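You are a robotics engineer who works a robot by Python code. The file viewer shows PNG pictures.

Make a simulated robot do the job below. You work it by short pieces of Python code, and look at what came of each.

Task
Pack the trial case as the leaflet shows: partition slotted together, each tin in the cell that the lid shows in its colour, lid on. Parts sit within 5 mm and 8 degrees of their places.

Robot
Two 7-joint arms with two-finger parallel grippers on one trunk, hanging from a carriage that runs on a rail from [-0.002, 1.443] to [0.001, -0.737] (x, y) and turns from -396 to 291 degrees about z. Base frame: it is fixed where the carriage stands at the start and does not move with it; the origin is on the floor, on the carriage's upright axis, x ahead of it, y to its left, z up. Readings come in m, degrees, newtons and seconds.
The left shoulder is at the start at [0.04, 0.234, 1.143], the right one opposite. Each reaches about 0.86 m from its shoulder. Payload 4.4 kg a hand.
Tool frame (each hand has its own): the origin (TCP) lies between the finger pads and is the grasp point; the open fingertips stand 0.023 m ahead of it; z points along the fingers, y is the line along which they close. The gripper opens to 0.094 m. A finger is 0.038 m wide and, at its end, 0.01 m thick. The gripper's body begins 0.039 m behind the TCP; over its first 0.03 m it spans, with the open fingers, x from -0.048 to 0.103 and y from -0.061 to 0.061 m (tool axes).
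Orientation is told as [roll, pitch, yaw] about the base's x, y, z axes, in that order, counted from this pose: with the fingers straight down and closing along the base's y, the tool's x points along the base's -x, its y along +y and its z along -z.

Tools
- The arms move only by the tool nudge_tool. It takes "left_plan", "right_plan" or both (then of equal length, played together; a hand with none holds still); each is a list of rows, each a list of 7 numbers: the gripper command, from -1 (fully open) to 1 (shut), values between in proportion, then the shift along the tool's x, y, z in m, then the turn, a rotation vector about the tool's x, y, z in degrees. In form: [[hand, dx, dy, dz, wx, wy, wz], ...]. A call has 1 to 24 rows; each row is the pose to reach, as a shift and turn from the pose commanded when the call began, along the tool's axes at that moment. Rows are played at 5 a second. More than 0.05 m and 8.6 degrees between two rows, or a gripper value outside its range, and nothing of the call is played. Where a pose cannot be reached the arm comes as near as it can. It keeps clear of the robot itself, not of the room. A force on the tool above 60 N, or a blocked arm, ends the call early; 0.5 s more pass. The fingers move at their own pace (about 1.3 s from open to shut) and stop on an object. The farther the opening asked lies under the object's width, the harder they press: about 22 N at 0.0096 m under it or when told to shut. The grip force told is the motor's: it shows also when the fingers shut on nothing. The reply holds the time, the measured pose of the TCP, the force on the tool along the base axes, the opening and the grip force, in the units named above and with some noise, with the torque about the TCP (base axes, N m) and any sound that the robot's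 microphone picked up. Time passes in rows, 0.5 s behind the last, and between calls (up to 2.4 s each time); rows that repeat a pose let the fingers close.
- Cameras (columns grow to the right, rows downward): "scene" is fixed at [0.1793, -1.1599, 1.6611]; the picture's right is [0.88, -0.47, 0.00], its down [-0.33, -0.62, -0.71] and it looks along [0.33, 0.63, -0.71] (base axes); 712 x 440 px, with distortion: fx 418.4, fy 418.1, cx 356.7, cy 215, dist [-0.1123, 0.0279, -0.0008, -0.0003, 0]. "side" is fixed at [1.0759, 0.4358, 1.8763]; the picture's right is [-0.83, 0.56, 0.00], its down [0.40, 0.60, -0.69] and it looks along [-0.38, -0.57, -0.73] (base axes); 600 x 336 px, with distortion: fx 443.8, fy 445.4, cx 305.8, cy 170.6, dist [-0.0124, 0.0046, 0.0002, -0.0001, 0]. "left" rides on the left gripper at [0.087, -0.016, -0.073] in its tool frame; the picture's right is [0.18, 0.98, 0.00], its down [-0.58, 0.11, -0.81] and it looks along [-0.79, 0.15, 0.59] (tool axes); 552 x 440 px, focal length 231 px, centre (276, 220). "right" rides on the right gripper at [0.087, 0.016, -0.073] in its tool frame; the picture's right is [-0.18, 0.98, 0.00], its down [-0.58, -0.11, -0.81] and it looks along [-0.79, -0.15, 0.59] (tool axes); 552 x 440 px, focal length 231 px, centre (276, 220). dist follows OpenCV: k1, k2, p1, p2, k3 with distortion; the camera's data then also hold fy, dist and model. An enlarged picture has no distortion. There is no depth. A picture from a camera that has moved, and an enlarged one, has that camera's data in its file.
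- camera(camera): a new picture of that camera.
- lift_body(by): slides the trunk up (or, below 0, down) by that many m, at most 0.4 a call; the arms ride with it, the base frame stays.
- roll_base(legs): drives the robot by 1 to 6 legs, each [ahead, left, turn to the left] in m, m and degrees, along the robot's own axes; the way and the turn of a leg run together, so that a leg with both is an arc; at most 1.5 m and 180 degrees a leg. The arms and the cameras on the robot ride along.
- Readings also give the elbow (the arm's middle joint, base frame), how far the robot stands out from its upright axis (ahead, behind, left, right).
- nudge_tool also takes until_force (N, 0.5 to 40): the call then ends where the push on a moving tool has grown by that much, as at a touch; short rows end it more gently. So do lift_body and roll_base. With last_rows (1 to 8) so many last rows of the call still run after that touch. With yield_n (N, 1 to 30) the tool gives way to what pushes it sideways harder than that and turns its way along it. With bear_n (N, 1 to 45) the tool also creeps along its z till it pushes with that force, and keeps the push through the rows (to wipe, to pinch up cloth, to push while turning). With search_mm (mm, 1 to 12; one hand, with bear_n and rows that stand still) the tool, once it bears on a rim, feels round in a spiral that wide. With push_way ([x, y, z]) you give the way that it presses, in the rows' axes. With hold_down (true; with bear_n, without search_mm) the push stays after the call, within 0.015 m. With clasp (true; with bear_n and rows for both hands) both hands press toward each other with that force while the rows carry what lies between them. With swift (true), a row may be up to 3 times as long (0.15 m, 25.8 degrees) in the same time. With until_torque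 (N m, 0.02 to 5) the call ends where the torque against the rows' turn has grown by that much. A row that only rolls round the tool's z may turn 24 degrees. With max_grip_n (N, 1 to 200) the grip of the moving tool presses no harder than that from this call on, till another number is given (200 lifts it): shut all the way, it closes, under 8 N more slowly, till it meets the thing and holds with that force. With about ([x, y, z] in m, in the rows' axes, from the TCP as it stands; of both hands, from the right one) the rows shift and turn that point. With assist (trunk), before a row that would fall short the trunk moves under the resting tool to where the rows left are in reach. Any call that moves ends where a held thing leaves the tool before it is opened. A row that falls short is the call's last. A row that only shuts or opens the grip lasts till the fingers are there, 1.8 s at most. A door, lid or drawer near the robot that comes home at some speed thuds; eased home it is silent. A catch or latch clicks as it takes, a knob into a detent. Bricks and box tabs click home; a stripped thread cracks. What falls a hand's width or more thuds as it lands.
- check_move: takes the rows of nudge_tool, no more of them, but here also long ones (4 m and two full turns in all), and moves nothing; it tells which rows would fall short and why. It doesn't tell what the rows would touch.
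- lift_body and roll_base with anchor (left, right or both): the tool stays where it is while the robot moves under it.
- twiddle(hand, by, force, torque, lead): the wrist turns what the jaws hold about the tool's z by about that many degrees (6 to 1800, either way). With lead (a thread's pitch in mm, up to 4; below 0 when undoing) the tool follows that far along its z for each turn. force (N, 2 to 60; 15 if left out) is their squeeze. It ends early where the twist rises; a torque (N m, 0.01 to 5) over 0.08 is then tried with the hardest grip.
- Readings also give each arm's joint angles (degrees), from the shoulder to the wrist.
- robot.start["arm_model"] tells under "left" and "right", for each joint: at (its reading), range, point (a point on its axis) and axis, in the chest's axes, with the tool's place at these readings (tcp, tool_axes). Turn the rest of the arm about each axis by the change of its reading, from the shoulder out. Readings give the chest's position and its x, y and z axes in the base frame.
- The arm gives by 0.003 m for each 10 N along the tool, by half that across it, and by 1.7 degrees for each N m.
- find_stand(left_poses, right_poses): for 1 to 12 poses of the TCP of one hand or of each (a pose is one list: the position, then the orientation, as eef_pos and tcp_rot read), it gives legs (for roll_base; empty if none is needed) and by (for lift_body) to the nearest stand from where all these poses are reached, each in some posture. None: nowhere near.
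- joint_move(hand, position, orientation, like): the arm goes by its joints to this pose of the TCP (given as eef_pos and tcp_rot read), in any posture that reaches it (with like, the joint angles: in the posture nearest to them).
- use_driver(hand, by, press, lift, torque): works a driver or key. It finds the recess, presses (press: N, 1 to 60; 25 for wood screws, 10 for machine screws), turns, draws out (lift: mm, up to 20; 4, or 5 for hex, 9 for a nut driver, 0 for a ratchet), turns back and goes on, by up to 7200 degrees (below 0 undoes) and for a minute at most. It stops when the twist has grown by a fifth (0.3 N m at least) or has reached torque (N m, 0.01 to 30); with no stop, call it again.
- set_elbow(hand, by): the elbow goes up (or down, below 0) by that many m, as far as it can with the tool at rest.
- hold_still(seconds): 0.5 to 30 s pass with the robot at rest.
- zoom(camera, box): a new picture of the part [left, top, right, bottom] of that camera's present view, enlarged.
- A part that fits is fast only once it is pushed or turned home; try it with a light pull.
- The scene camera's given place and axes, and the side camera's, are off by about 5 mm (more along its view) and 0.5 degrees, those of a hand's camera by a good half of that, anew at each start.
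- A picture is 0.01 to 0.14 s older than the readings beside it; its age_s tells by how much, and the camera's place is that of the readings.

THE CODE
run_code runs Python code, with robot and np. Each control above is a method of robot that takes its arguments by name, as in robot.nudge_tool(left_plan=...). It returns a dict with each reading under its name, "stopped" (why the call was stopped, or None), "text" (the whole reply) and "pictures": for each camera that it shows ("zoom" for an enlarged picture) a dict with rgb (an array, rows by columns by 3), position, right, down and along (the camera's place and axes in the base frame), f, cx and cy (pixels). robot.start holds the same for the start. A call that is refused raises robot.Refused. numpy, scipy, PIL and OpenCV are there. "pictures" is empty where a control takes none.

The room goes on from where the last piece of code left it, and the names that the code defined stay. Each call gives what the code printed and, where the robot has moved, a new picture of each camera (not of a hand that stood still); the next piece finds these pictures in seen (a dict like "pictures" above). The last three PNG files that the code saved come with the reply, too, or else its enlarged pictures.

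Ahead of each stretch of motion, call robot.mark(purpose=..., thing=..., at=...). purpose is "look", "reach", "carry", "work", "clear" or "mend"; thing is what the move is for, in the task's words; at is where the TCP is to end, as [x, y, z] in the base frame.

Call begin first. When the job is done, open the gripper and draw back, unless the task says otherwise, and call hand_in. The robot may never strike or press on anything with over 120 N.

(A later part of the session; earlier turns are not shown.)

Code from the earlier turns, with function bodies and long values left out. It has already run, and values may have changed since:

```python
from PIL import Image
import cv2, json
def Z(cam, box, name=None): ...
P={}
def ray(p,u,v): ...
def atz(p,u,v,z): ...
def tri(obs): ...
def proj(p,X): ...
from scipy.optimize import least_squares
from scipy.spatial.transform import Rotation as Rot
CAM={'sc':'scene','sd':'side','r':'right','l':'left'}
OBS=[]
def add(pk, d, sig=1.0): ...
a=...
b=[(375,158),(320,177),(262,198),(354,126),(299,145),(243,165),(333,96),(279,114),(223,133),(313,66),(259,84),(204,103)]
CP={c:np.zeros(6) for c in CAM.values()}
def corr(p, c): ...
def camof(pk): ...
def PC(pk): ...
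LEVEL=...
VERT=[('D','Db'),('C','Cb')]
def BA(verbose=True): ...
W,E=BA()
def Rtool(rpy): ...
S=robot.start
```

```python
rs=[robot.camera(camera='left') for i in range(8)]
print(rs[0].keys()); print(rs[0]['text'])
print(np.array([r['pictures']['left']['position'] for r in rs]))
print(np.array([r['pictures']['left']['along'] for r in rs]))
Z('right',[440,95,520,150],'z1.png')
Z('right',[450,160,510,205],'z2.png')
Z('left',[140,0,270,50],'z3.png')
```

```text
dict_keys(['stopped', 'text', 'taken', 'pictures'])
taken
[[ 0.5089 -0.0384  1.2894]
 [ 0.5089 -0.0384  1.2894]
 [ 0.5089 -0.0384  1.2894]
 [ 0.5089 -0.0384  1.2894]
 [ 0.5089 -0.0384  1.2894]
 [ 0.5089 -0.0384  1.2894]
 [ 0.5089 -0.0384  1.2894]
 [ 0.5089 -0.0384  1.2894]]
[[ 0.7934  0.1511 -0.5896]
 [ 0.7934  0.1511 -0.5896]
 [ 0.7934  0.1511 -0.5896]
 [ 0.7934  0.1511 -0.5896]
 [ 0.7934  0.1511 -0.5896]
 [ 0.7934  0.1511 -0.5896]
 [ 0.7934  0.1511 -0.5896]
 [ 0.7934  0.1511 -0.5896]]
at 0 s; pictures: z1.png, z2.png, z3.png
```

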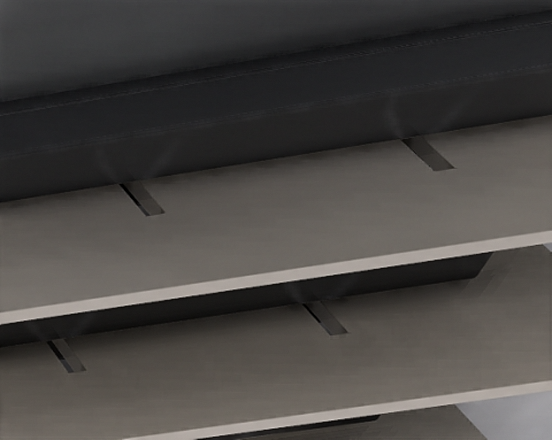

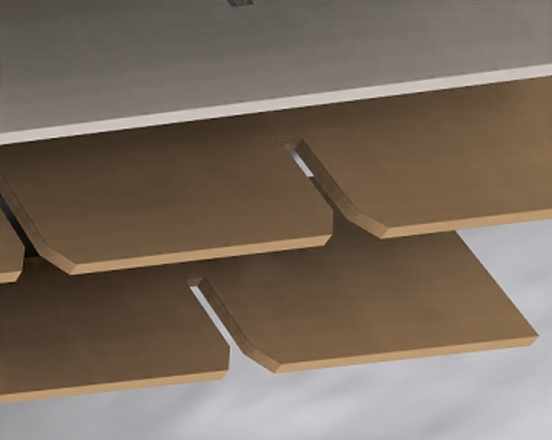

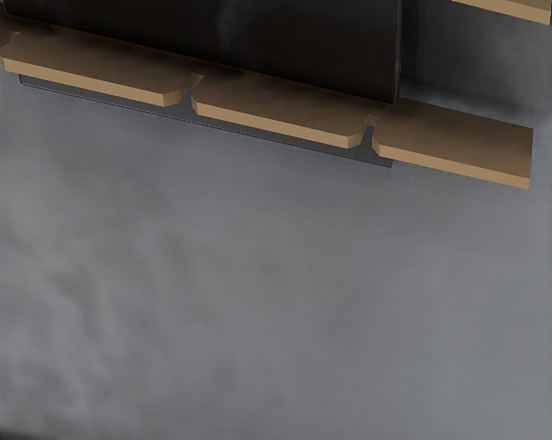

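```python
FIX={}
def toolpt(reading,h,v): return np.array(reading[h+'_eef_pos'])+Rtool(reading[h+'_tcp_rot'])@np.array(v)
FIX['fr_m0']=toolpt(S,'right',[0,-.057,.023]);FIX['fr_p0']=toolpt(S,'right',[0,.057,.023]);FIX['fl_p0']=toolpt(S,'left',[0,.057,.023])
add('sc_fr',dict(fr_m0=(379,378.5)),1.5);add('sd_fl',dict(fl_p0=(356.5,283)),1.5);add('sd_fr',dict(fr_p0=(324.5,271)),1.5)
PN={}  # per-reading pose noise groups for hand pictures
def BA(verbose=True):
    names=sorted({o[1] for o in OBS});idx={n:i for i,n in enumerate(names)}
    x0=[]
    for n in names:
        ob=[(PC(o[0]),o[2],o[3]) for o in OBS if o[1]==n]
        x0.append(FIX[n] if n in FIX else (W[n] if n in W else (tri(ob)[0] if len(ob)>1 else atz(*ob[0],0.9))))
    cams=list(CP)
    by={}
    for o in OBS: by.setdefault(o[0],[]).append(o)
    gk=lambda pk:(camof(pk),)+tuple(np.round(P[pk]['position'],5))
    groups=sorted({gk(pk) for pk in by if camof(pk) in('left','right')})
    nc=24+6*len(groups)
    x0=np.r_[np.concatenate([CP[c] for c in cams]),np.concatenate([PN.get(g,np.zeros(6)) for g in groups]),np.ravel(x0)]
    def f(x,det=False):
        Xs=x[nc:].reshape(-1,3);res=[];D={}
        for pk,os in by.items():
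            ci=cams.index(camof(pk));c=x[6*ci:6*ci+6]
            if gk(pk) in groups:
                gi=groups.index(gk(pk));c=c+x[24+6*gi:30+6*gi]
            q=corr(P[pk],c)
            uv=proj(q,Xs[[idx[o[1]] for o in os]]);e=uv-np.array([[o[2],o[3]] for o in os])
            if det: D[pk]={o[1]:np.round(ee,1).tolist() for o,ee in zip(os,e)}
            res.append((e/np.array([o[4] for o in os])[:,None]).ravel())
        for ci,c in enumerate(cams):
            s=np.array([.004,.004,.007,.006,.006,.006])*(1 if c in('scene','side') else .55)
            res.append(x[6*ci:6*ci+6]/s)
        res.append((x[24:nc].reshape(-1,6)/np.array([.0008]*3+[.0012]*3)).ravel())
        for g in LEVEL:
            g=[n for n in g if n in idx]
            z=Xs[[idx[n] for n in g],2];res.append((z-z.mean())/0.0004)
        for a,b in VERT: res.append((Xs[idx[a],:2]-Xs[idx[b],:2])/0.0003)
        for n in FIX:
            if n in idx: res.append((Xs[idx[n]]-FIX[n])/0.0007)
        return D if det else np.concatenate(res)
    s=least_squares(f,x0,loss='soft_l1',x_scale=0.001)
    for ci,c in enumerate(cams): CP[c]=s.x[6*ci:6*ci+6]
    for gi,g in enumerate(groups): PN[g]=s.x[24+6*gi:30+6*gi]
    Wn={n:s.x[nc:].reshape(-1,3)[i] for n,i in idx.items()}
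    if verbose:
        print('cost',s.cost,len(s.fun))
        for c in cams: print(c,CP[c][:3]*1000,np.degrees(CP[c][3:]))
        for g in groups: print(g[0],PN[g][:3]*1000,np.degrees(PN[g][3:]))
        for n in FIX:
            if n in idx: print(n,(Wn[n]-FIX[n])*1000)
    return Wn,f(s.x,True)
W,E=BA()
for n in W:
    if not n.startswith('dot'): print(n,W[n])
AM=S['arm_model']
def fk(h,q):
    m=AM[h];R=np.eye(3);t=np.zeros(3);pts=[]
    for i in range(7):
        p=np.array(m['point'][i]);a=np.array(m['axis'][i]);a=a/np.linalg.norm(a)
        pts.append(R@p+t)
        Ri=Rot.from_rotvec(a*np.radians(q[i]-m['at'][i])).as_matrix()
        t=R@(p-Ri@p)+t;R=R@Ri
    return R@np.array(m['tcp'])+t, R@np.array(m['tool_axes']).T, pts
def ik(h,pos,R,stand,q0):
    y,hd,z=stand;C=Rot.from_euler('z',hd,degrees=True).as_matrix()
    pl=C.T@(np.array(pos)-[0,y,z]);Rl=C.T@R
    rg=np.array(AM[h]['range'])
    def f(q):
        p,Rr,_=fk(h,q)
        return np.r_[(p-pl)*1000,np.degrees(Rot.from_matrix(Rr@Rl.T).as_rotvec())*5,(q-q0)*0.01]
    s=least_squares(f,np.clip(q0,rg[:,0]+1.1,rg[:,1]-1.1),bounds=(rg[:,0]+1,rg[:,1]-1))
    el=C@fk(h,s.x)[2][3]+[0,y,z]
    return s.x,np.linalg.norm(s.fun[:6]),el
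q0=np.array(AM['left']['at'])
for st in [(-.2,-30,1.142),(-.15,-30,1.142),(-.25,-30,1.142)]:
    print(st);q=q0
    for pos,yaw in [((.6,-.137,1.0),-90),((.618,-.137,.91),-90),((.545,-.372,.91),-90),((.49,-.372,.91),-90),((.458,-.137,.91),-90),((.518,-.427,.91),0),((.518,-.32,.91),0)]:
        q,e,el=ik('left',pos,Rtool([0,0,yaw]),st,q);print(pos,yaw,np.round(q),round(e,1),el)
print(atz(S['pictures']['side'],236,55,0))
```

```text
cost 23.565719015609417 309
scene [ 1.656   1.6236 -1.6228] [ 0.3187 -0.6835  0.1794]
side [-0.7776 -2.1237  3.1848] [ 0.4956 -0.0426  0.0109]
right [-0.0669  0.082  -2.7059] [-0.3121 -0.1097 -0.2604]
left [ 1.9713 -1.1678 -2.385 ] [0.0621 0.0307 0.0941]
left [ 0.2001 -0.1384 -0.0881] [0.0078 0.004  0.0113]
right [-0.0088  0.0108 -0.0963] [-0.0225 -0.0128 -0.0212]
fr_m0 [-0.1426  0.1511  0.1555]
fr_p0 [ 0.2149 -0.1154 -0.0883]
fl_p0 [ 0.1262 -0.0364 -0.0664]
A [ 0.432  -0.2642  0.9173]
B [ 0.5965 -0.2622  0.9171]
C [ 0.6002 -0.4804  0.9172]
Cb [ 0.6002 -0.4804  0.86  ]
D [ 0.4357 -0.483   0.9171]
Db [ 0.4356 -0.483   0.8603]
L1 [ 0.7014 -0.7009  0.9088]
L2 [ 0.8742 -0.709   0.9092]
L3 [ 0.8663 -0.9365  0.9089]
L4 [ 0.6934 -0.9302  0.9088]
b1m [ 0.5757 -0.2434  0.9141]
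b1p [ 0.5749 -0.0323  0.9141]
b2m [ 0.6157 -0.2428  0.9142]
b2p [ 0.6154 -0.0309  0.914 ]
blue1 [ 0.4614 -0.606   0.9368]
blue2 [ 0.5883 -0.9203  0.9366]
blue3 [ 0.4643 -0.9087  0.9367]
blue4 [ 0.6744 -0.3455  0.9367]
brown1 [ 0.4566 -0.7126  0.9367]
brown2 [ 0.5338 -0.7215  0.9366]
brown3 [ 0.6373 -0.8066  0.9367]
brown4 [ 0.5597 -0.8373  0.9366]
fl_p0 [0.5966 0.0372 1.1941]
fr_m0 [ 0.3083 -0.4734  1.1089]
fr_p0 [ 0.3086 -0.3597  1.1086]
g1m [ 0.4563 -0.2165  0.9138]
g1p [ 0.4553 -0.0593  0.9137]
g2m [ 0.4963 -0.2164  0.9136]
g2p [ 0.496  -0.0581  0.9133]
g3m [ 0.536  -0.216   0.9137]
g3p [ 0.5356 -0.0586  0.9136]
green1 [ 0.4844 -0.8239  0.9365]
green2 [ 0.6538 -0.4231  0.9365]
pink1 [ 0.6254 -0.5757  0.9366]
pink2 [ 0.7899 -0.5462  0.9366]
(-0.2, -30, 1.142)
(0.6, -0.137, 1.0) -90 [ 91.  64. -87. 108.  91. -93. -16.] 0.0 [0.4798 0.1666 1.1452]
(0.618, -0.137, 0.91) -90 [ 82.  62. -91. 103.  85. -83. -19.] 0.0 [0.4834 0.1579 1.1148]
(0.545, -0.372, 0.91) -90 [ 83.  30. -91.  92.  84. -86.   2.] 0.0 [ 0.5242 -0.047   1.1008]
(0.49, -0.372, 0.91) -90 [ 83.  30. -92. 101.  83. -86.  11.] 0.0 [ 0.5238 -0.0479  1.0982]
(0.458, -0.137, 0.91) -90 [ 81.  67. -94. 134.  79. -84.   7.] 0.0 [0.466  0.1872 1.1132]
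(0.518, -0.427, 0.91) 0 [ 81.  22. -88.  86.  81. -88.  95.] 0.0 [ 0.5139 -0.1004  1.0855]
(0.518, -0.32, 0.91) 0 [ 80.  38. -88. 104.  81. -88.  96.] 0.0 [0.523  0.0065 1.0875]
(-0.15, -30, 1.142)
(0.6, -0.137, 1.0) -90 [ 90.  57. -87. 104.  91. -93. -12.] 0.0 [0.5003 0.1738 1.1434]
(0.618, -0.137, 0.91) -90 [ 82.  55. -90. 100.  84. -84. -15.] 0.0 [0.5017 0.1663 1.1089]
(0.545, -0.372, 0.91) -90 [ 83.  22. -90.  82.  84. -86.   0.] 0.0 [ 0.5163 -0.0473  1.0972]
(0.49, -0.372, 0.91) -90 [ 82.  22. -91.  92.  83. -87.  10.] 0.0 [ 0.516  -0.0469  1.0946]
(0.458, -0.137, 0.91) -90 [ 81.  59. -92. 130.  80. -85.  12.] 0.0 [0.493  0.1864 1.105 ]
(0.518, -0.427, 0.91) 0 [ 81.  14. -87.  76.  81. -89.  92.] 0.0 [ 0.4982 -0.1009  1.0839]
(0.518, -0.32, 0.91) 0 [ 80.  30. -87.  97.  81. -89.  96.] 0.0 [0.522  0.0067 1.0826]
(-0.25, -30, 1.142)
(0.6, -0.137, 1.0) -90 [ 92.  71. -89. 110.  91. -93. -21.] 0.0 [0.4547 0.1555 1.1469]
(0.618, -0.137, 0.91) -90 [ 83.  69. -93. 105.  85. -82. -24.] 0.0 [0.4611 0.1456 1.1214]
(0.545, -0.372, 0.91) -90 [ 84.  38. -93.  99.  84. -85.   2.] 0.0 [ 0.5255 -0.0474  1.1062]
(0.49, -0.372, 0.91) -90 [ 83.  37. -93. 109.  83. -85.  12.] 0.0 [ 0.5253 -0.0485  1.1037]
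(0.458, -0.137, 0.91) -90 [ 82.  77. -95. 136.  79. -82.   0.] 0.0 [0.4301 0.1849 1.1222]
(0.518, -0.427, 0.91) 0 [ 81.  29. -89.  95.  82. -88.  96.] 0.0 [ 0.5226 -0.1006  1.0901]
(0.518, -0.32, 0.91) 0 [ 80.  46. -89. 111.  82. -87.  95.] 0.0 [0.5175 0.0061 1.0948]
[-0.1449 -2.3674  0.    ]
at 0 s; pictures: none, as the robot has not moved
```

```python
from scipy.spatial.transform import Slerp
LAST={'r':S}
def upd(r):
    if 'left_eef_pos' in r: LAST['r']=r
    return r
def pose(h):
    r=LAST['r'];return np.array(r[h+'_eef_pos'],float),Rtool(r[h+'_tcp_rot'])
def G(w): return float(np.clip(1-2*w/0.094,-1,1))
def show(r,hs=('left',)):
    print('t',r.get('time_s'),'stopped:',r.get('stopped'))
    for h in hs:
        print(' ',h,r[h+'_eef_pos'],r[h+'_tcp_rot'],'F',r[h+'_wrist_force'],'T',r[h+'_torque'],'w',r[h+'_grip_width'],'g',r[h+'_grasp_force'],'q',r[h+'_joint angles'])
    for l in r['text'].split('\n'):
        if not any(l.startswith(k) for k in('left_','right_','time_s','trunk travel','stands out','chest','robot x')): print('  |',l)
def asR(o):
    if np.ndim(o)==0: return Rtool([0,0,o])
    if np.ndim(o)==1: return Rtool(o)
    return np.array(o)
def path(p0,R0,g0,wps,vmax=0.2,wmax=40.,acc=0.45,blend=0.03,n=None):
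    """wps: (pos,ori,grip[,speed[,blend]]) -> list of (pos,R,grip) rows at 5 Hz, corners rounded"""
    ps=[np.array(p0)]+[np.array(w[0],float) for w in wps];Rs=[R0]+[asR(w[1]) for w in wps];gs=[g0]+[w[2] for w in wps]
    vs=[(w[3] if len(w)>3 and w[3] else vmax) for w in wps];bl=[(w[4] if len(w)>4 else blend) for w in wps]
    K=len(wps);Ls=[np.linalg.norm(ps[i+1]-ps[i]) for i in range(K)]
    u=np.linspace(0,K,K*200+1);Pp=np.stack([np.interp(u,range(K+1),np.array(ps)[:,j]) for j in range(3)],1)
    for i in range(1,K):
        b=min(bl[i-1],Ls[i-1]*(.5 if i>1 else .9),Ls[i]*(.5 if i<K-1 else .9))
        if b<1e-4: continue
        ua,ub=i-b/Ls[i-1],i+b/Ls[i];a=ps[i]+(ps[i-1]-ps[i])*b/Ls[i-1];c=ps[i]+(ps[i+1]-ps[i])*b/Ls[i]
        m=(u>=ua)&(u<=ub);t=np.interp(u[m],[ua,i,ub],[0,.5,1])[:,None];Pp[m]=(1-t)**2*a+2*t*(1-t)*ps[i]+t*t*c
    sl=Slerp(range(K+1),Rot.from_matrix(Rs));Rr=sl(u)
    ds=np.linalg.norm(np.diff(Pp,axis=0),axis=1);da=np.degrees((Rr[1:]*Rr[:-1].inv()).magnitude())
    d=np.maximum(np.maximum(ds,da*vmax/wmax),1e-7)
    vl=np.array(vs)[np.minimum(u[:-1].astype(int),K-1)];v=np.r_[0,np.minimum(vl[:-1],vl[1:]),0]
    for i in range(1,len(v)): v[i]=min(v[i],np.sqrt(v[i-1]**2+2*acc*d[i-1]))
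    for i in range(len(v)-2,-1,-1): v[i]=min(v[i],np.sqrt(v[i+1]**2+2*acc*d[i]))
    T=np.r_[0,np.cumsum(2*d/(v[1:]+v[:-1]))]
    N=n or max(1,int(np.ceil(T[-1]/0.2)));uu=np.interp(np.arange(1,N+1)/N*T[-1],T,u)
    return [(np.array([np.interp(x,u,Pp[:,j]) for j in range(3)]),sl(x).as_matrix(),gs[min(K,int(np.ceil(x-1e-9)))]) for x in uu]
def torows(base,seq):
    p0,R0=base
    return [[float(g)]+(R0.T@(p-p0)).tolist()+np.degrees(Rot.from_matrix(R0.T@R).as_rotvec()).tolist() for p,R,g in seq]
CMD={'left':pose('left'),'right':pose('right')};GR={'left':-1.,'right':-1.}
def play(seqs,**kw):
    N=len(next(iter(seqs.values())))
    assert N<=24,N
    r=upd(robot.nudge_tool(**{h+'_plan':torows(CMD[h],s) for h,s in seqs.items()},**kw))
    for h,s in seqs.items():
        GR[h]=s[-1][2];CMD[h]=(s[-1][0],s[-1][1])
        if r['stopped'] or kw.get('bear_n') or kw.get('yield_n'): CMD[h]=pose(h)
    return r
def mk(h,wps,**kw): return path(*CMD[h],GR[h],wps,**kw)
def go(h,wps,pk={},**kw):
    r=play({h:mk(h,wps,**pk)},**kw);show(r,(h,));return r
def chk(h,wps,pk={}):
    s=mk(h,wps,**pk);print(len(s),'rows',robot.check_move(**{h+'_plan':torows(CMD[h],s[:24])})['text'])
def err(h):
    p,R=pose(h);print('meas-cmd mm',(p-CMD[h][0])*1000,'deg',np.degrees(Rot.from_matrix(R@CMD[h][1].T).as_rotvec()))
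robot.mark(purpose='reach',thing='first long partition strip',at=[0.6156,-0.137,0.917])
r=upd(robot.roll_base(legs=[[0,-0.2,-30]],anchor='left'));print(r['text'])
CMD={'left':pose('left'),'right':pose('right')}
chk('left',[((.6156,-.137,1.02),-90,G(.024)),((.6156,-.137,.96),-90,G(.024))])
```

```text
time_s: 4.7
left_eef_pos: [0.5939, -0.0103, 1.217]
left_tcp_rot: [0.0, 0.1, 0.9]
left_wrist_force: [0.1, 1.3, 0.1]
left_torque: [0.0, -0.01, 0.04]
left_grip_width: 0.0941
left_grasp_force: 0.2
left_joint angles: [125.6, 70.0, -95.6, 98.8, 107.4, -115.3, 62.4]
left_elbow: [0.43, 0.232, 1.2326]
right_eef_pos: [0.0663, -0.7013, 1.1342]
right_tcp_rot: [0.0, 0.1, -29.2]
right_wrist_force: [-0.3, 0.2, 0.1]
right_torque: [0.02, -0.02, 0.01]
right_grip_width: 0.0938
right_grasp_force: 0.0
right_joint angles: [17.2, 102.7, 4.8, 129.4, -66.2, 98.8, -140.1]
right_elbow: [-0.2555, -0.7338, 1.2332]
trunk travel left (down, up): [-0.599, 0.171]
robot x, y, heading: [0.0026, -0.1911, -29.2]
stands out: [0.486, 0.094, 0.645, 0.678]
chest position: [0.0001, -0.189, 1.1417]
chest axes: [[0.8725, -0.4886, 0.0001], [0.4886, 0.8725, 0.0002], [-0.0002, -0.0001, 1.0]]
16 rows every row is in reach
at 5 s; pictures: scene, right, left, side
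```

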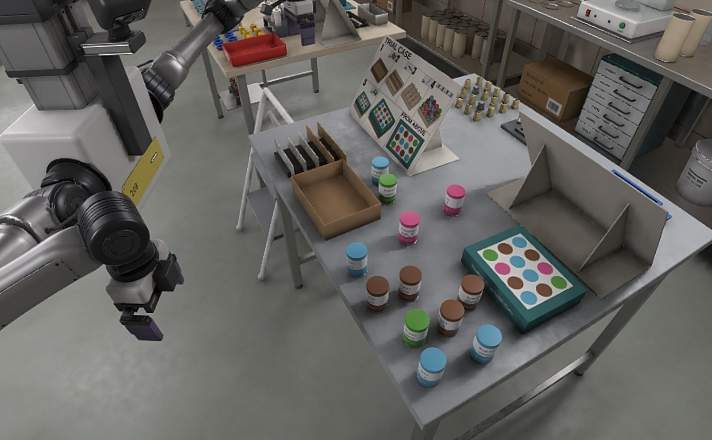

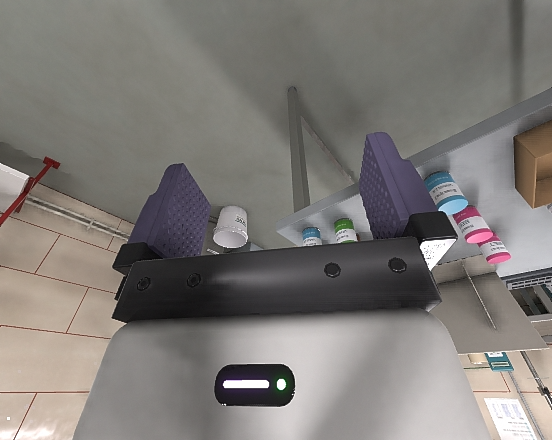

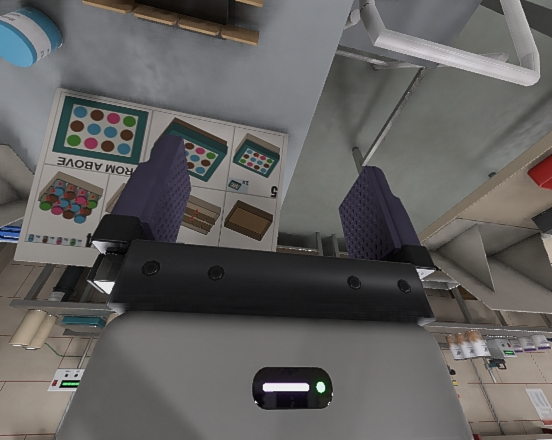

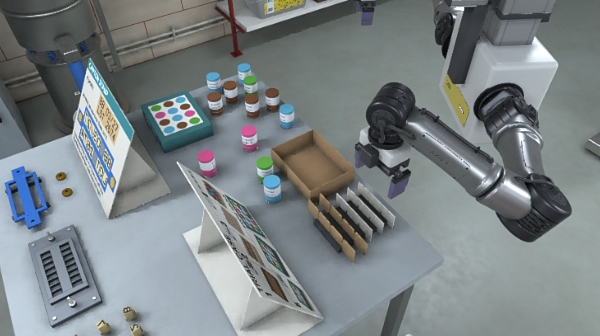

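```python
r=go('left',[((.6156,-.137,1.03),-90,G(.024)),((.6156,-.137,.965),-90,G(.024))]);err('left')
P['sc_h1']=Z('scene',[285,70,385,175],'z1.png')
P['sd_h1']=Z('side',[285,170,385,265],'z2.png')
P['l_h1']=Z('left',[100,20,460,260],'z3.png')
RD={'h1':LAST['r']}
```

```text
t 8.3 stopped: None
  left [0.6179, -0.139, 0.9636] [0.2, -0.1, -89.8] F [0.2, -0.1, 0.6] T [0.01, -0.01, 0.0] w 0.024 g 0.1 q [98.3, 59.5, -103.2, 102.7, 92.7, -83.1, -18.0]
  | left joints allow a turn about the tool's z of: [150.0, -190.0]
meas-cmd mm [ 2.3 -2.  -1.4] deg [-0.0997 -0.2002  0.2002]
at 8 s; pictures: scene, left, side, z1.png, z2.png, z3.png
```

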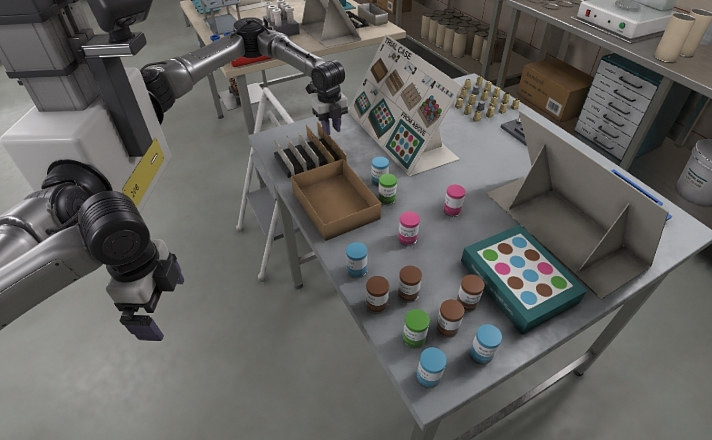

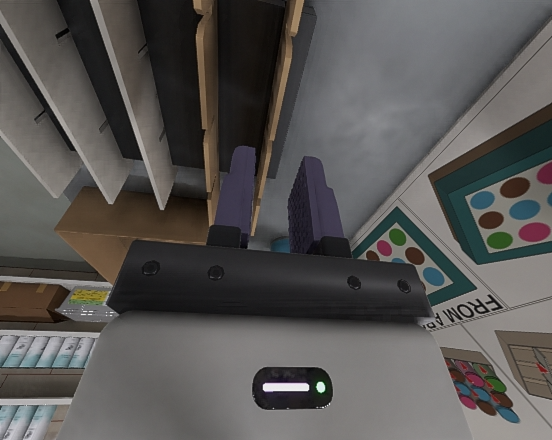

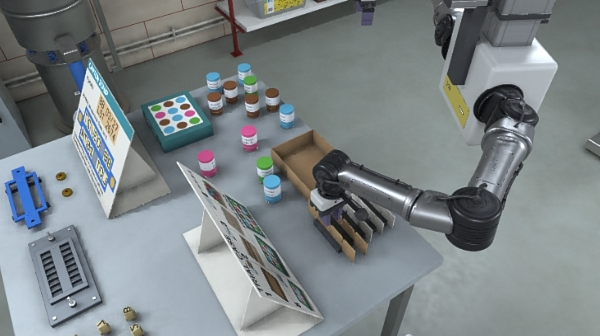

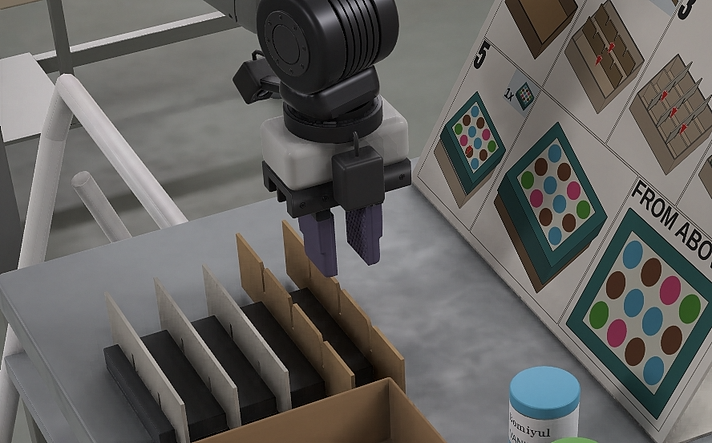

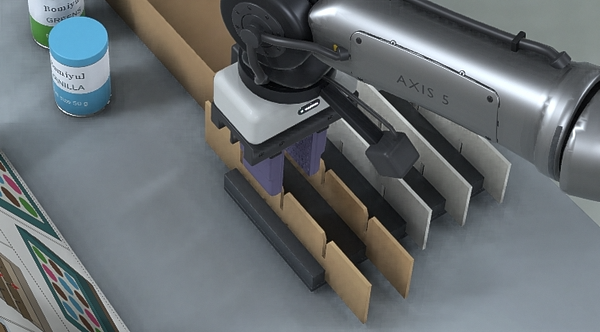

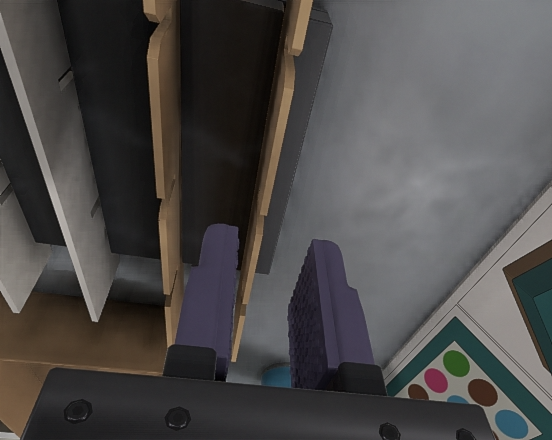

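```python
P['sc_h1']=Z('scene',[305,105,360,155],'z1.png')
P['sd_h1']=Z('side',[305,195,355,245],'z2.png')
P['l_h1']=Z('left',[30,140,280,260],'z3.png')
print(P['l_h1']['position'],toolpt(LAST['r'],'left',[.087,-.016,-.073]))
for k,f in [('sc_h1','z1.png'),('sd_h1','z2.png')]:
    im=P[k]['rgb'].copy()
    for sy in(-1,1):
        for y in (.012,.022):
            for x in(-.019,0,.019):
                uv=proj(PC(k),toolpt(LAST['r'],'left',[x,sy*y,.023]));cv2.circle(im,tuple(np.round(uv).astype(int)),1,(255,255,0),-1)
    Image.fromarray(im).save(f)
for n in ['g1m','g2m','g3m','b1m','b2m','A']: print(n,proj(PC('l_h1'),W[n]))
```

```text
[ 0.6026 -0.0538  1.0359] [ 0.6013 -0.0519  1.0364]
g1m [ 46.9428 211.7881]
g2m [170.2314 225.0239]
g3m [284.284  237.1009]
b1m [394.7364 288.1239]
b2m [487.3146 296.7587]
A [ 43.1222 286.5118]
at 8 s; pictures: z3.png, z1.png, z2.png
```

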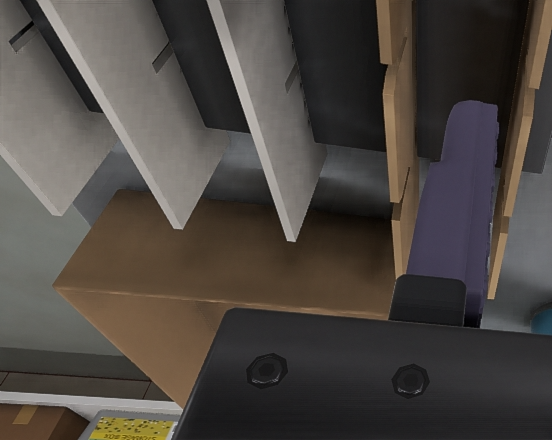

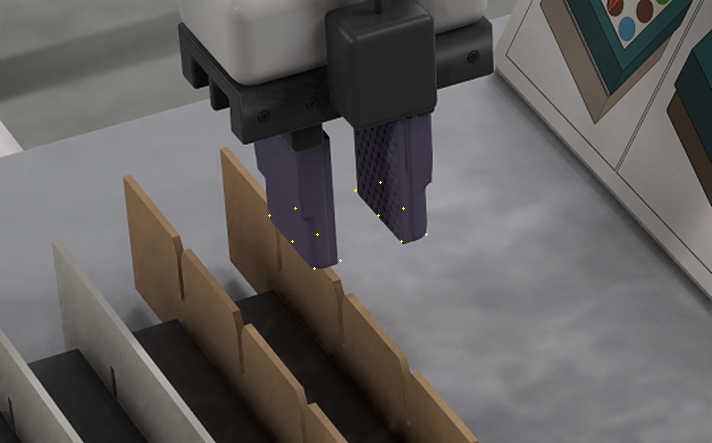

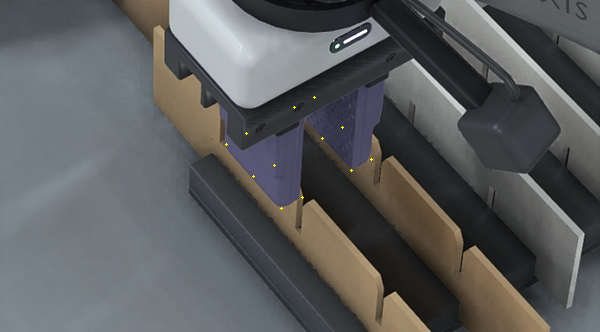

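```python
L=[]
for i in range(5):
    r=upd(robot.hold_still(seconds=0.5));p=robot.camera(camera='left')['pictures']['left']
    R=Rtool(r['left_tcp_rot']);L.append(np.r_[r['left_eef_pos'],r['left_tcp_rot']])
    print(r['left_eef_pos'],r['left_tcp_rot'],p['position'],R.T@(p['position']-r['left_eef_pos']),R.T@p['along'],R.T@p['right'],r['left_wrist_force'],r['chest position'])
print(np.mean(L,0),np.std(L,0))
for h,rd,p in [('left',S,S['pictures']['left']),('right',S,S['pictures']['right'])]:
    R=Rtool(rd[h+'_tcp_rot']);print(R.T@(p['position']-rd[h+'_eef_pos']),R.T@p['along'],R.T@p['right'])
```

```text
[0.6178, -0.1389, 0.9634] [0.2, -0.1, -89.8] [ 0.6025 -0.0537  1.0357] [ 0.0851 -0.0147 -0.0725] [-0.7915  0.1479  0.5931] [0.1854 0.9828 0.0024] [0.9, 0.1, 0.2] [-0.0002, -0.1887, 1.1389]
[0.6178, -0.1389, 0.9634] [0.2, -0.1, -89.8] [ 0.6025 -0.0537  1.0357] [ 0.0851 -0.0147 -0.0725] [-0.7914  0.148   0.5932] [0.1855 0.9827 0.0024] [0.1, -0.1, -0.2] [-0.0002, -0.1887, 1.1389]
[0.6178, -0.1389, 0.9635] [0.2, -0.1, -89.8] [ 0.6025 -0.0537  1.0357] [ 0.0851 -0.0147 -0.0724] [-0.7914  0.148   0.5931] [0.1855 0.9827 0.0023] [-1.0, -0.8, 1.2] [-0.0002, -0.1887, 1.1389]
[0.6178, -0.1389, 0.9635] [0.2, -0.1, -89.8] [ 0.6025 -0.0537  1.0357] [ 0.0851 -0.0147 -0.0724] [-0.7915  0.148   0.5931] [0.1855 0.9827 0.0023] [-0.5, 0.4, 0.2] [-0.0002, -0.1887, 1.1389]
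[0.6178, -0.1389, 0.9634] [0.2, -0.1, -89.8] [ 0.6025 -0.0537  1.0357] [ 0.0851 -0.0147 -0.0725] [-0.7914  0.148   0.5931] [0.1854 0.9827 0.0023] [0.2, 0.9, 0.0] [-0.0002, -0.1887, 1.1389]
[  0.6178  -0.1389   0.9634   0.2     -0.1    -89.8   ] [0. 0. 0. 0. 0. 0.]
[ 0.0875 -0.0183 -0.0725] [-0.7926  0.1487  0.5912] [0.1867 0.9824 0.0032]
[ 0.0882  0.0172 -0.0733] [-0.7928 -0.148   0.5912] [-0.1845  0.9828 -0.0015]
at 11 s; pictures: scene, side
```

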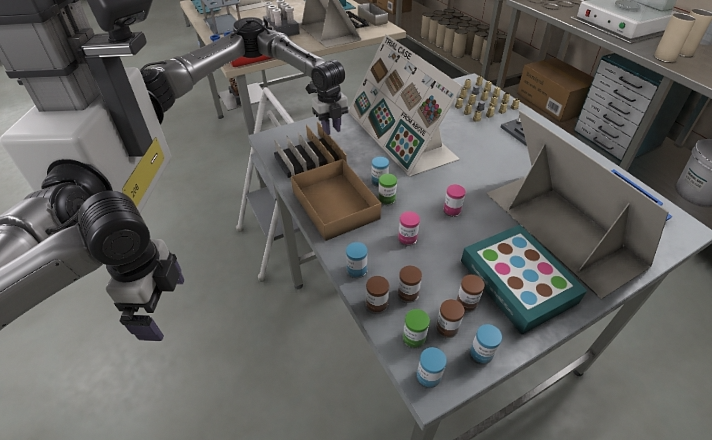

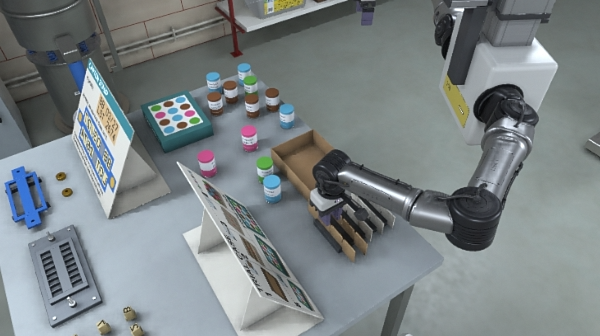

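```python
FIX['h1_a']=toolpt(LAST['r'],'left',[-.019,.017,.023]);FIX['h1_b']=toolpt(LAST['r'],'left',[.019,.017,.023])
print(proj(PC('sc_h1'),FIX['h1_a']),proj(PC('sd_h1'),FIX['h1_b']))
del FIX['h1_a'],FIX['h1_b']
CMD['left']=pose('left')
tgt=np.array([.6155,-.1369,.917])
s=mk('left',[(tgt+[0,0,.025],-89.9,G(.024)),(tgt,-89.9,G(.024))],vmax=.08)
s+=[(tgt,asR(-89.9),1.0)]*2
r=play({'left':s});show(r);err('left')
P['sc_g']=Z('scene',[295,110,360,170],'z1.png')
P['sd_g']=Z('side',[298,185,378,268],'z2.png')
```

```text
[413.4966 237.9096] [291.8838 202.6526]
t 13.1 stopped: None
  left [0.6139, -0.1369, 0.9165] [-0.1, 0.2, -90.1] F [2.6, 0.3, 0.4] T [0.0, -0.08, 0.06] w 0.0026 g 21.9 q [93.4, 59.4, -104.2, 102.8, 89.3, -78.8, -17.6]
  | left joints allow a turn about the tool's z of: [150.0, -190.0]
meas-cmd mm [-1.6  0.  -0.5] deg [ 0.2     0.1    -0.1998]
at 13 s; pictures: scene, left, side, z1.png, z2.png
```

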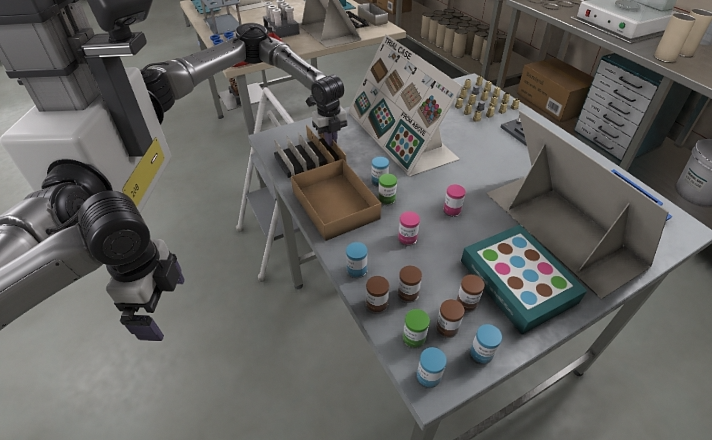

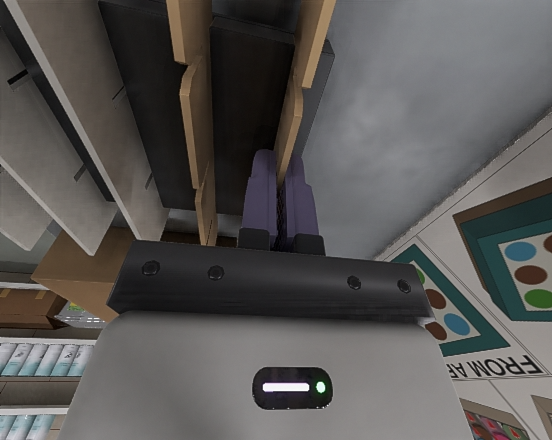

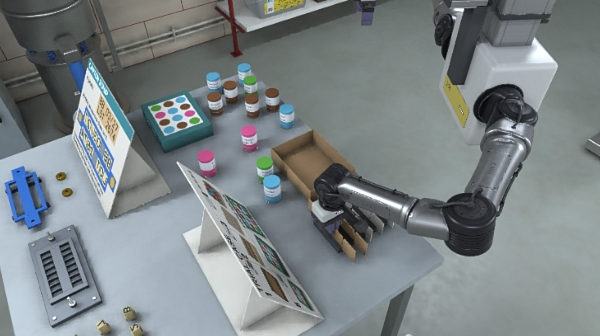

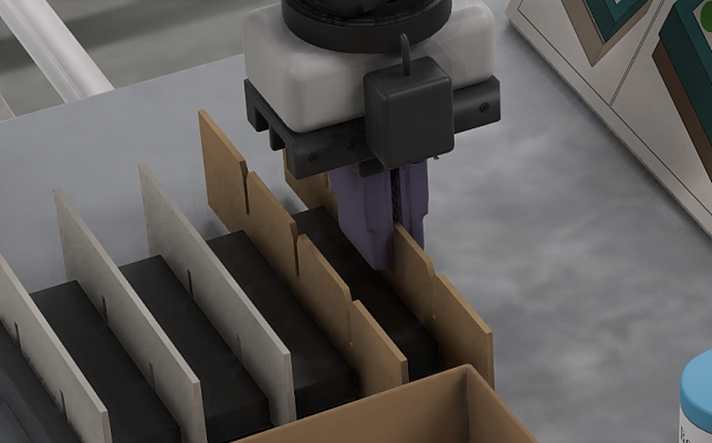

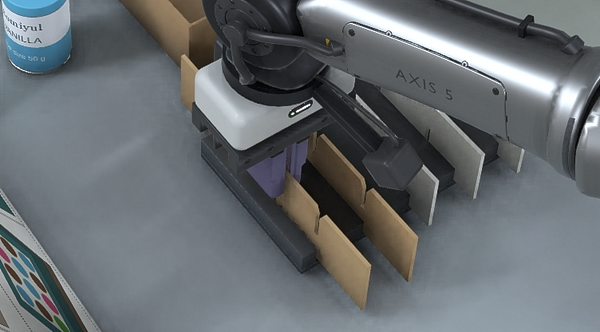

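```python
def onplane(p,u,v,n,X0):
    o,d=ray(p,u,v);n=np.array(n,float);return o+d*((np.array(X0)-o)@n)/(d@n)
def crop(pk,box,s,name):
    im=Image.fromarray(P[pk]['rgb']).crop(box);im.resize((im.width*s,im.height*s),Image.BICUBIC).save(name)
crop('r_rk',(100,50,552,230),2,'z1.png')
crop('sd_rk',(130,40,380,320),3,'z2.png')
P['sd_g2']=Z('side',[312,205,372,265],'z3.png')
```

```text
at 13 s; pictures: z1.png, z2.png, z3.png
```

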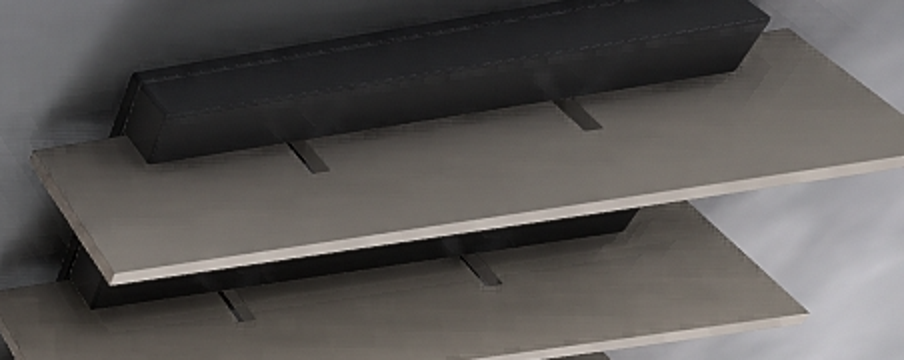

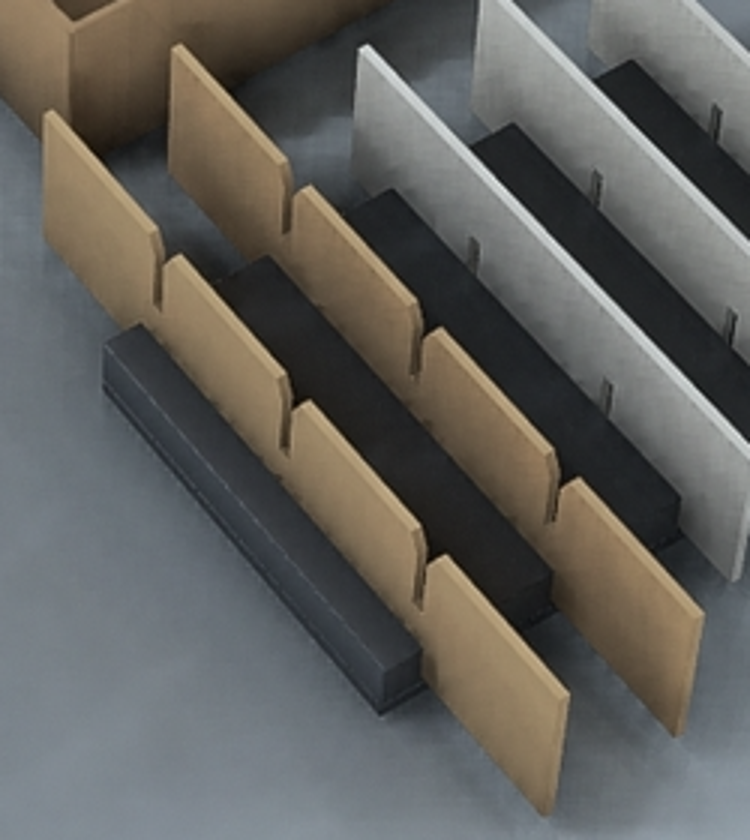

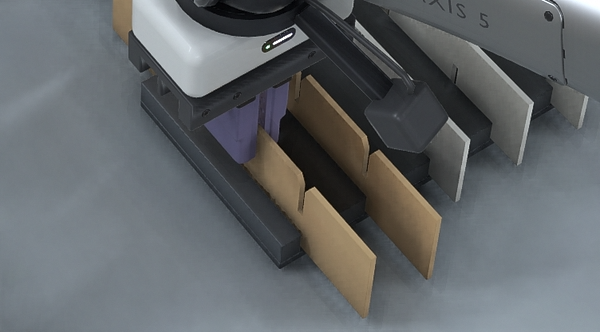

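```python
p=PC('r_rk')
for n,(u,v) in dict(s1a=(313,173),s1b=(329,171),s2a=(584,130),s2b=(602,127),topm=(115,273),botm=(35,153),botp=(787,29)).items():
    print(n,onplane(p,100+u/2-.25,50+v/2-.25,[1,0,0],[.4543,0,0]))
p=PC('sd_rk')
for n,(u,v) in dict(s1=(157,308),s2=(284,454),s3=(418,609),topm=(45,115),topp=(556,697),botp=(543,815),botm=(44,232)).items():
    print(n,onplane(p,130+u/3-.33,40+v/3-.33,[1,0,0],[.617,0,0]))
BC=np.array([.5161,-.37245,0]);BY=0.92
def box(x,y,z):
    c,s=np.cos(np.radians(BY)),np.sin(np.radians(BY));return BC+[c*x-s*y,s*x+c*y,z]
robot.mark(purpose='carry',thing='first long partition strip',at=box(.027,0,.915).tolist())
r=go('left',[((.6158,-.1369,1.0),-89.9,1,.12,.025),(box(.027,0,.995),-90+BY,1,.2,.02),(box(.027,0,.979),-90+BY,1,.06)]);err('left')
P['sc_p1']=Z('scene',[285,130,395,235],'z1.png')
P['sd_p1']=Z('side',[262,112,366,208],'z2.png')
```

```text
s1a [ 0.4543 -0.1673  0.8901]
s1b [ 0.4543 -0.1641  0.8903]
s2a [ 0.4543 -0.113   0.8896]
s2b [ 0.4543 -0.1095  0.8895]
topm [ 0.4543 -0.2172  0.9145]
botm [ 0.4543 -0.2176  0.8663]
botp [ 0.4543 -0.0601  0.8647]
s1 [ 0.617  -0.1925  0.8881]
s2 [ 0.617  -0.1376  0.8882]
s3 [ 0.617  -0.0826  0.888 ]
topm [ 0.617  -0.2435  0.9135]
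topp [ 0.617  -0.0321  0.9136]
botp [ 0.617  -0.031   0.8652]
botm [ 0.617  -0.2437  0.8659]
t 16.2 stopped: None
  left [0.5413, -0.3709, 0.9826] [-0.3, -0.3, -89.2] F [0.7, 0.7, 0.0] T [-0.03, 0.04, 0.0] w 0.0026 g 22.1 q [96.5, 27.7, -99.0, 91.2, 95.9, -83.8, 2.9]
  | left joints allow a turn about the tool's z of: [170.0, -170.0]
meas-cmd mm [-1.7965  1.1165  3.6   ] deg [-0.3045  0.2955 -0.1208]
at 16 s; pictures: scene, left, side, z1.png, z2.png
```

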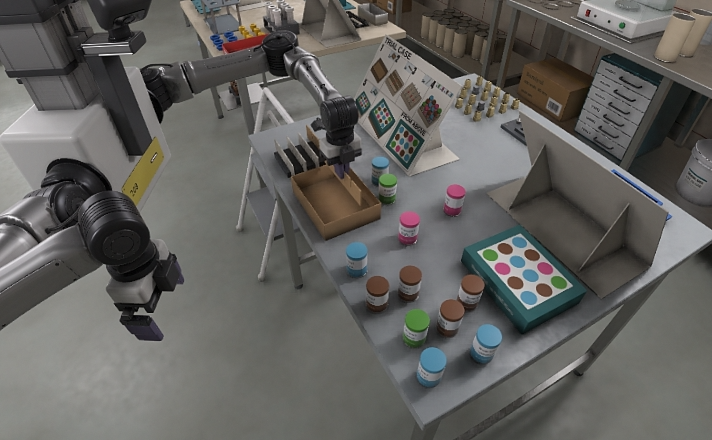

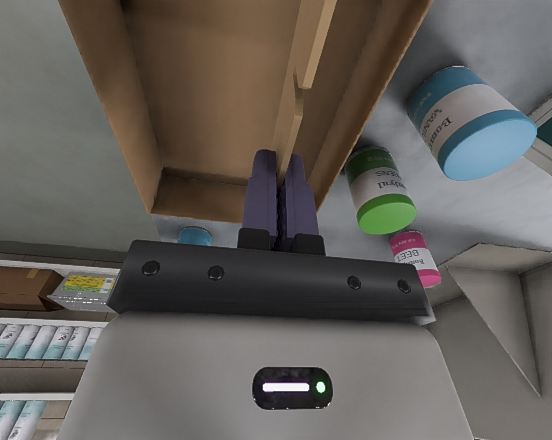

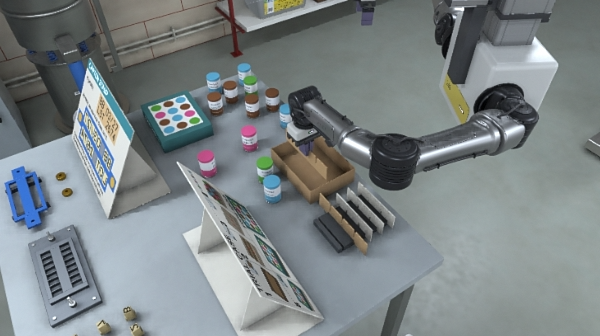

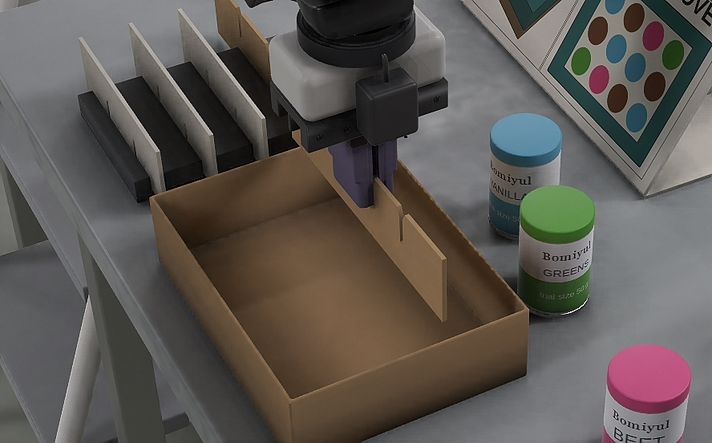

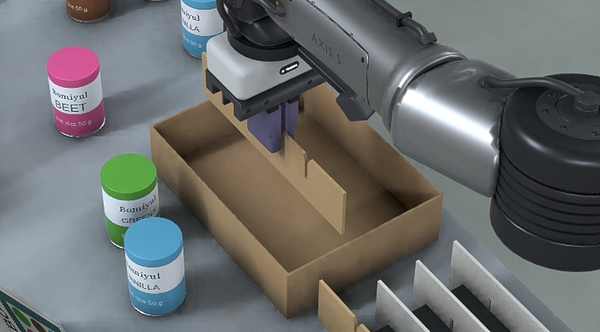

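```python
def ZW(cam,X,half=None,name=None,key=None):
    full=robot.camera(camera=cam)['pictures'][cam];uv=proj(corr(full,CP[cam]),X);H,Wd=full['rgb'].shape[:2]
    hw=half or Wd/12;hh=hw*H/Wd
    u=np.clip(uv[0],hw,Wd-hw);v=np.clip(uv[1],hh,H-hh)
    p=Z(cam,[int(round(u-hw)),int(round(v-hh)),int(round(u+hw)),int(round(v+hh))],name)
    if key: P[key]=p
    return p
def draw(pk,segs,name,box=None,s=1,col=(255,255,0),p=None,dots=()):
    p=p or PC(pk);im=Image.fromarray(p['rgb'])
    if box is None: box=(0,0,im.width,im.height)
    im=im.crop(box);im=np.array(im.resize((im.width*s,im.height*s),Image.BICUBIC))
    tf=lambda X:(proj(p,X)-box[:2]+.5)*s-.5
    for a,b in segs:
        cv2.line(im,tuple(np.round(tf(a)*16).astype(int).tolist()),tuple(np.round(tf(b)*16).astype(int).tolist()),col,1,cv2.LINE_AA,4)
    for a in dots: cv2.circle(im,tuple(np.round(tf(a)*16).astype(int).tolist()),24,(255,0,0),-1,cv2.LINE_AA,4)
    if name: Image.fromarray(im).save(name)
    return im
def stripdots(rd,L=.2112,top=.003,H=.0485,dx=0):
    return [toolpt(rd,'left',[dx+sx*L/2,sy*.0014,z]) for sx in(-1,1) for sy in(-1,1) for z in(top,top+H)]
rim=[box(sx*.0823,sy*.1095,.9172) for sx in(-1,1) for sy in(-1,1)]
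draw('sc_p1',[],'z1.png',(260,100,560,420),3,dots=stripdots(LAST['r'])+rim)
draw('sd_p1',[],'z2.png',(130,30,460,300),3,dots=stripdots(LAST['r'])+rim)
pl=robot.camera(camera='left')['pictures']['left'];print(pl['position']-toolpt(LAST['r'],'left',[.087,-.016,-.073]))
```

```text
[ 0.     -0.0005 -0.0003]
at 16 s; pictures: z1.png, z2.png
```

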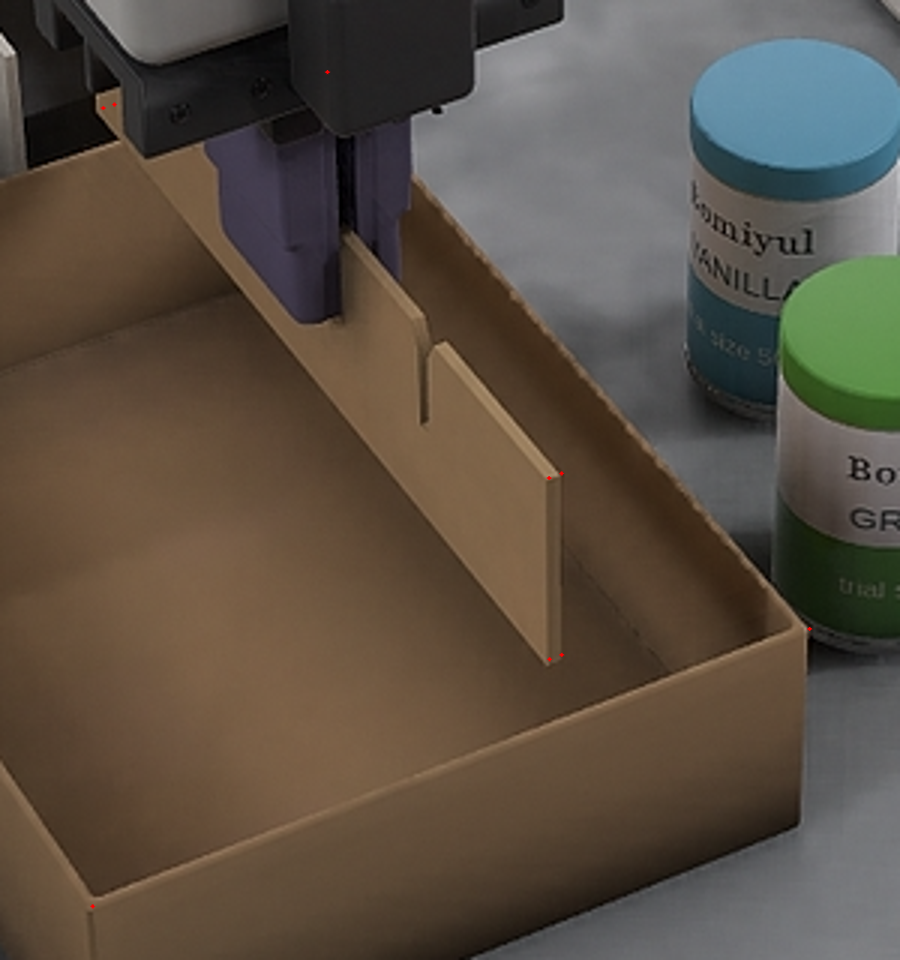

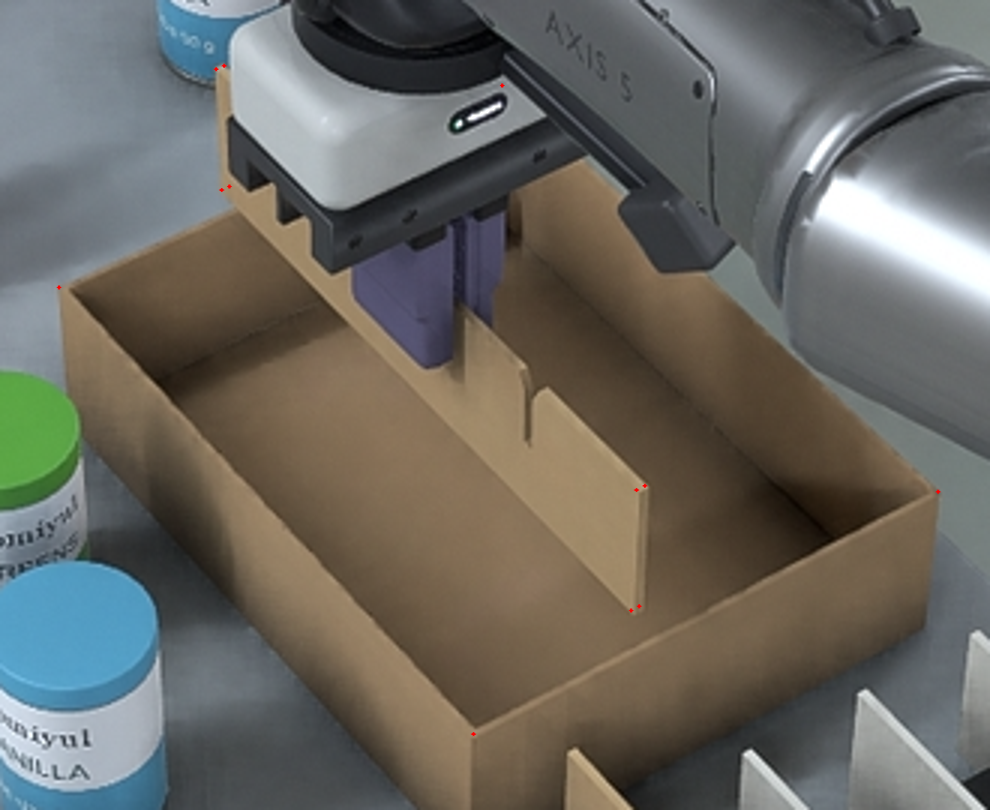

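```python
def sync(h): CMD[h]=pose(h)
def line(h,tgt,ori,g,step):
    p0,R0=CMD[h];n=max(1,int(np.ceil(np.linalg.norm(tgt-p0)/step)));sl=Slerp([0,1],Rot.from_matrix([R0,asR(ori)]))
    return [(p0+(tgt-p0)*i/n,sl(i/n).as_matrix(),g) for i in range(1,n+1)]
sync('left')
HP=.02725
r=go('left',[(box(HP,0,.972),-90+BY,1,.04,.004),(box(HP,0,.921),-90+BY,1,.04)],until_force=4);err('left')
```

```text
t 19.0 stopped: None
  left [0.5427, -0.3701, 0.9192] [0.0, 0.4, -89.0] F [0.0, -0.2, -0.8] T [0.0, -0.01, -0.02] w 0.0026 g 21.8 q [90.8, 26.8, -101.7, 89.7, 90.8, -79.0, 2.8]
  | left joints allow a turn about the tool's z of: [170.0, -170.0]
meas-cmd mm [-0.6465  1.9125 -1.8   ] deg [0.3999 0.0067 0.08  ]
at 19 s; pictures: scene, left, side
```

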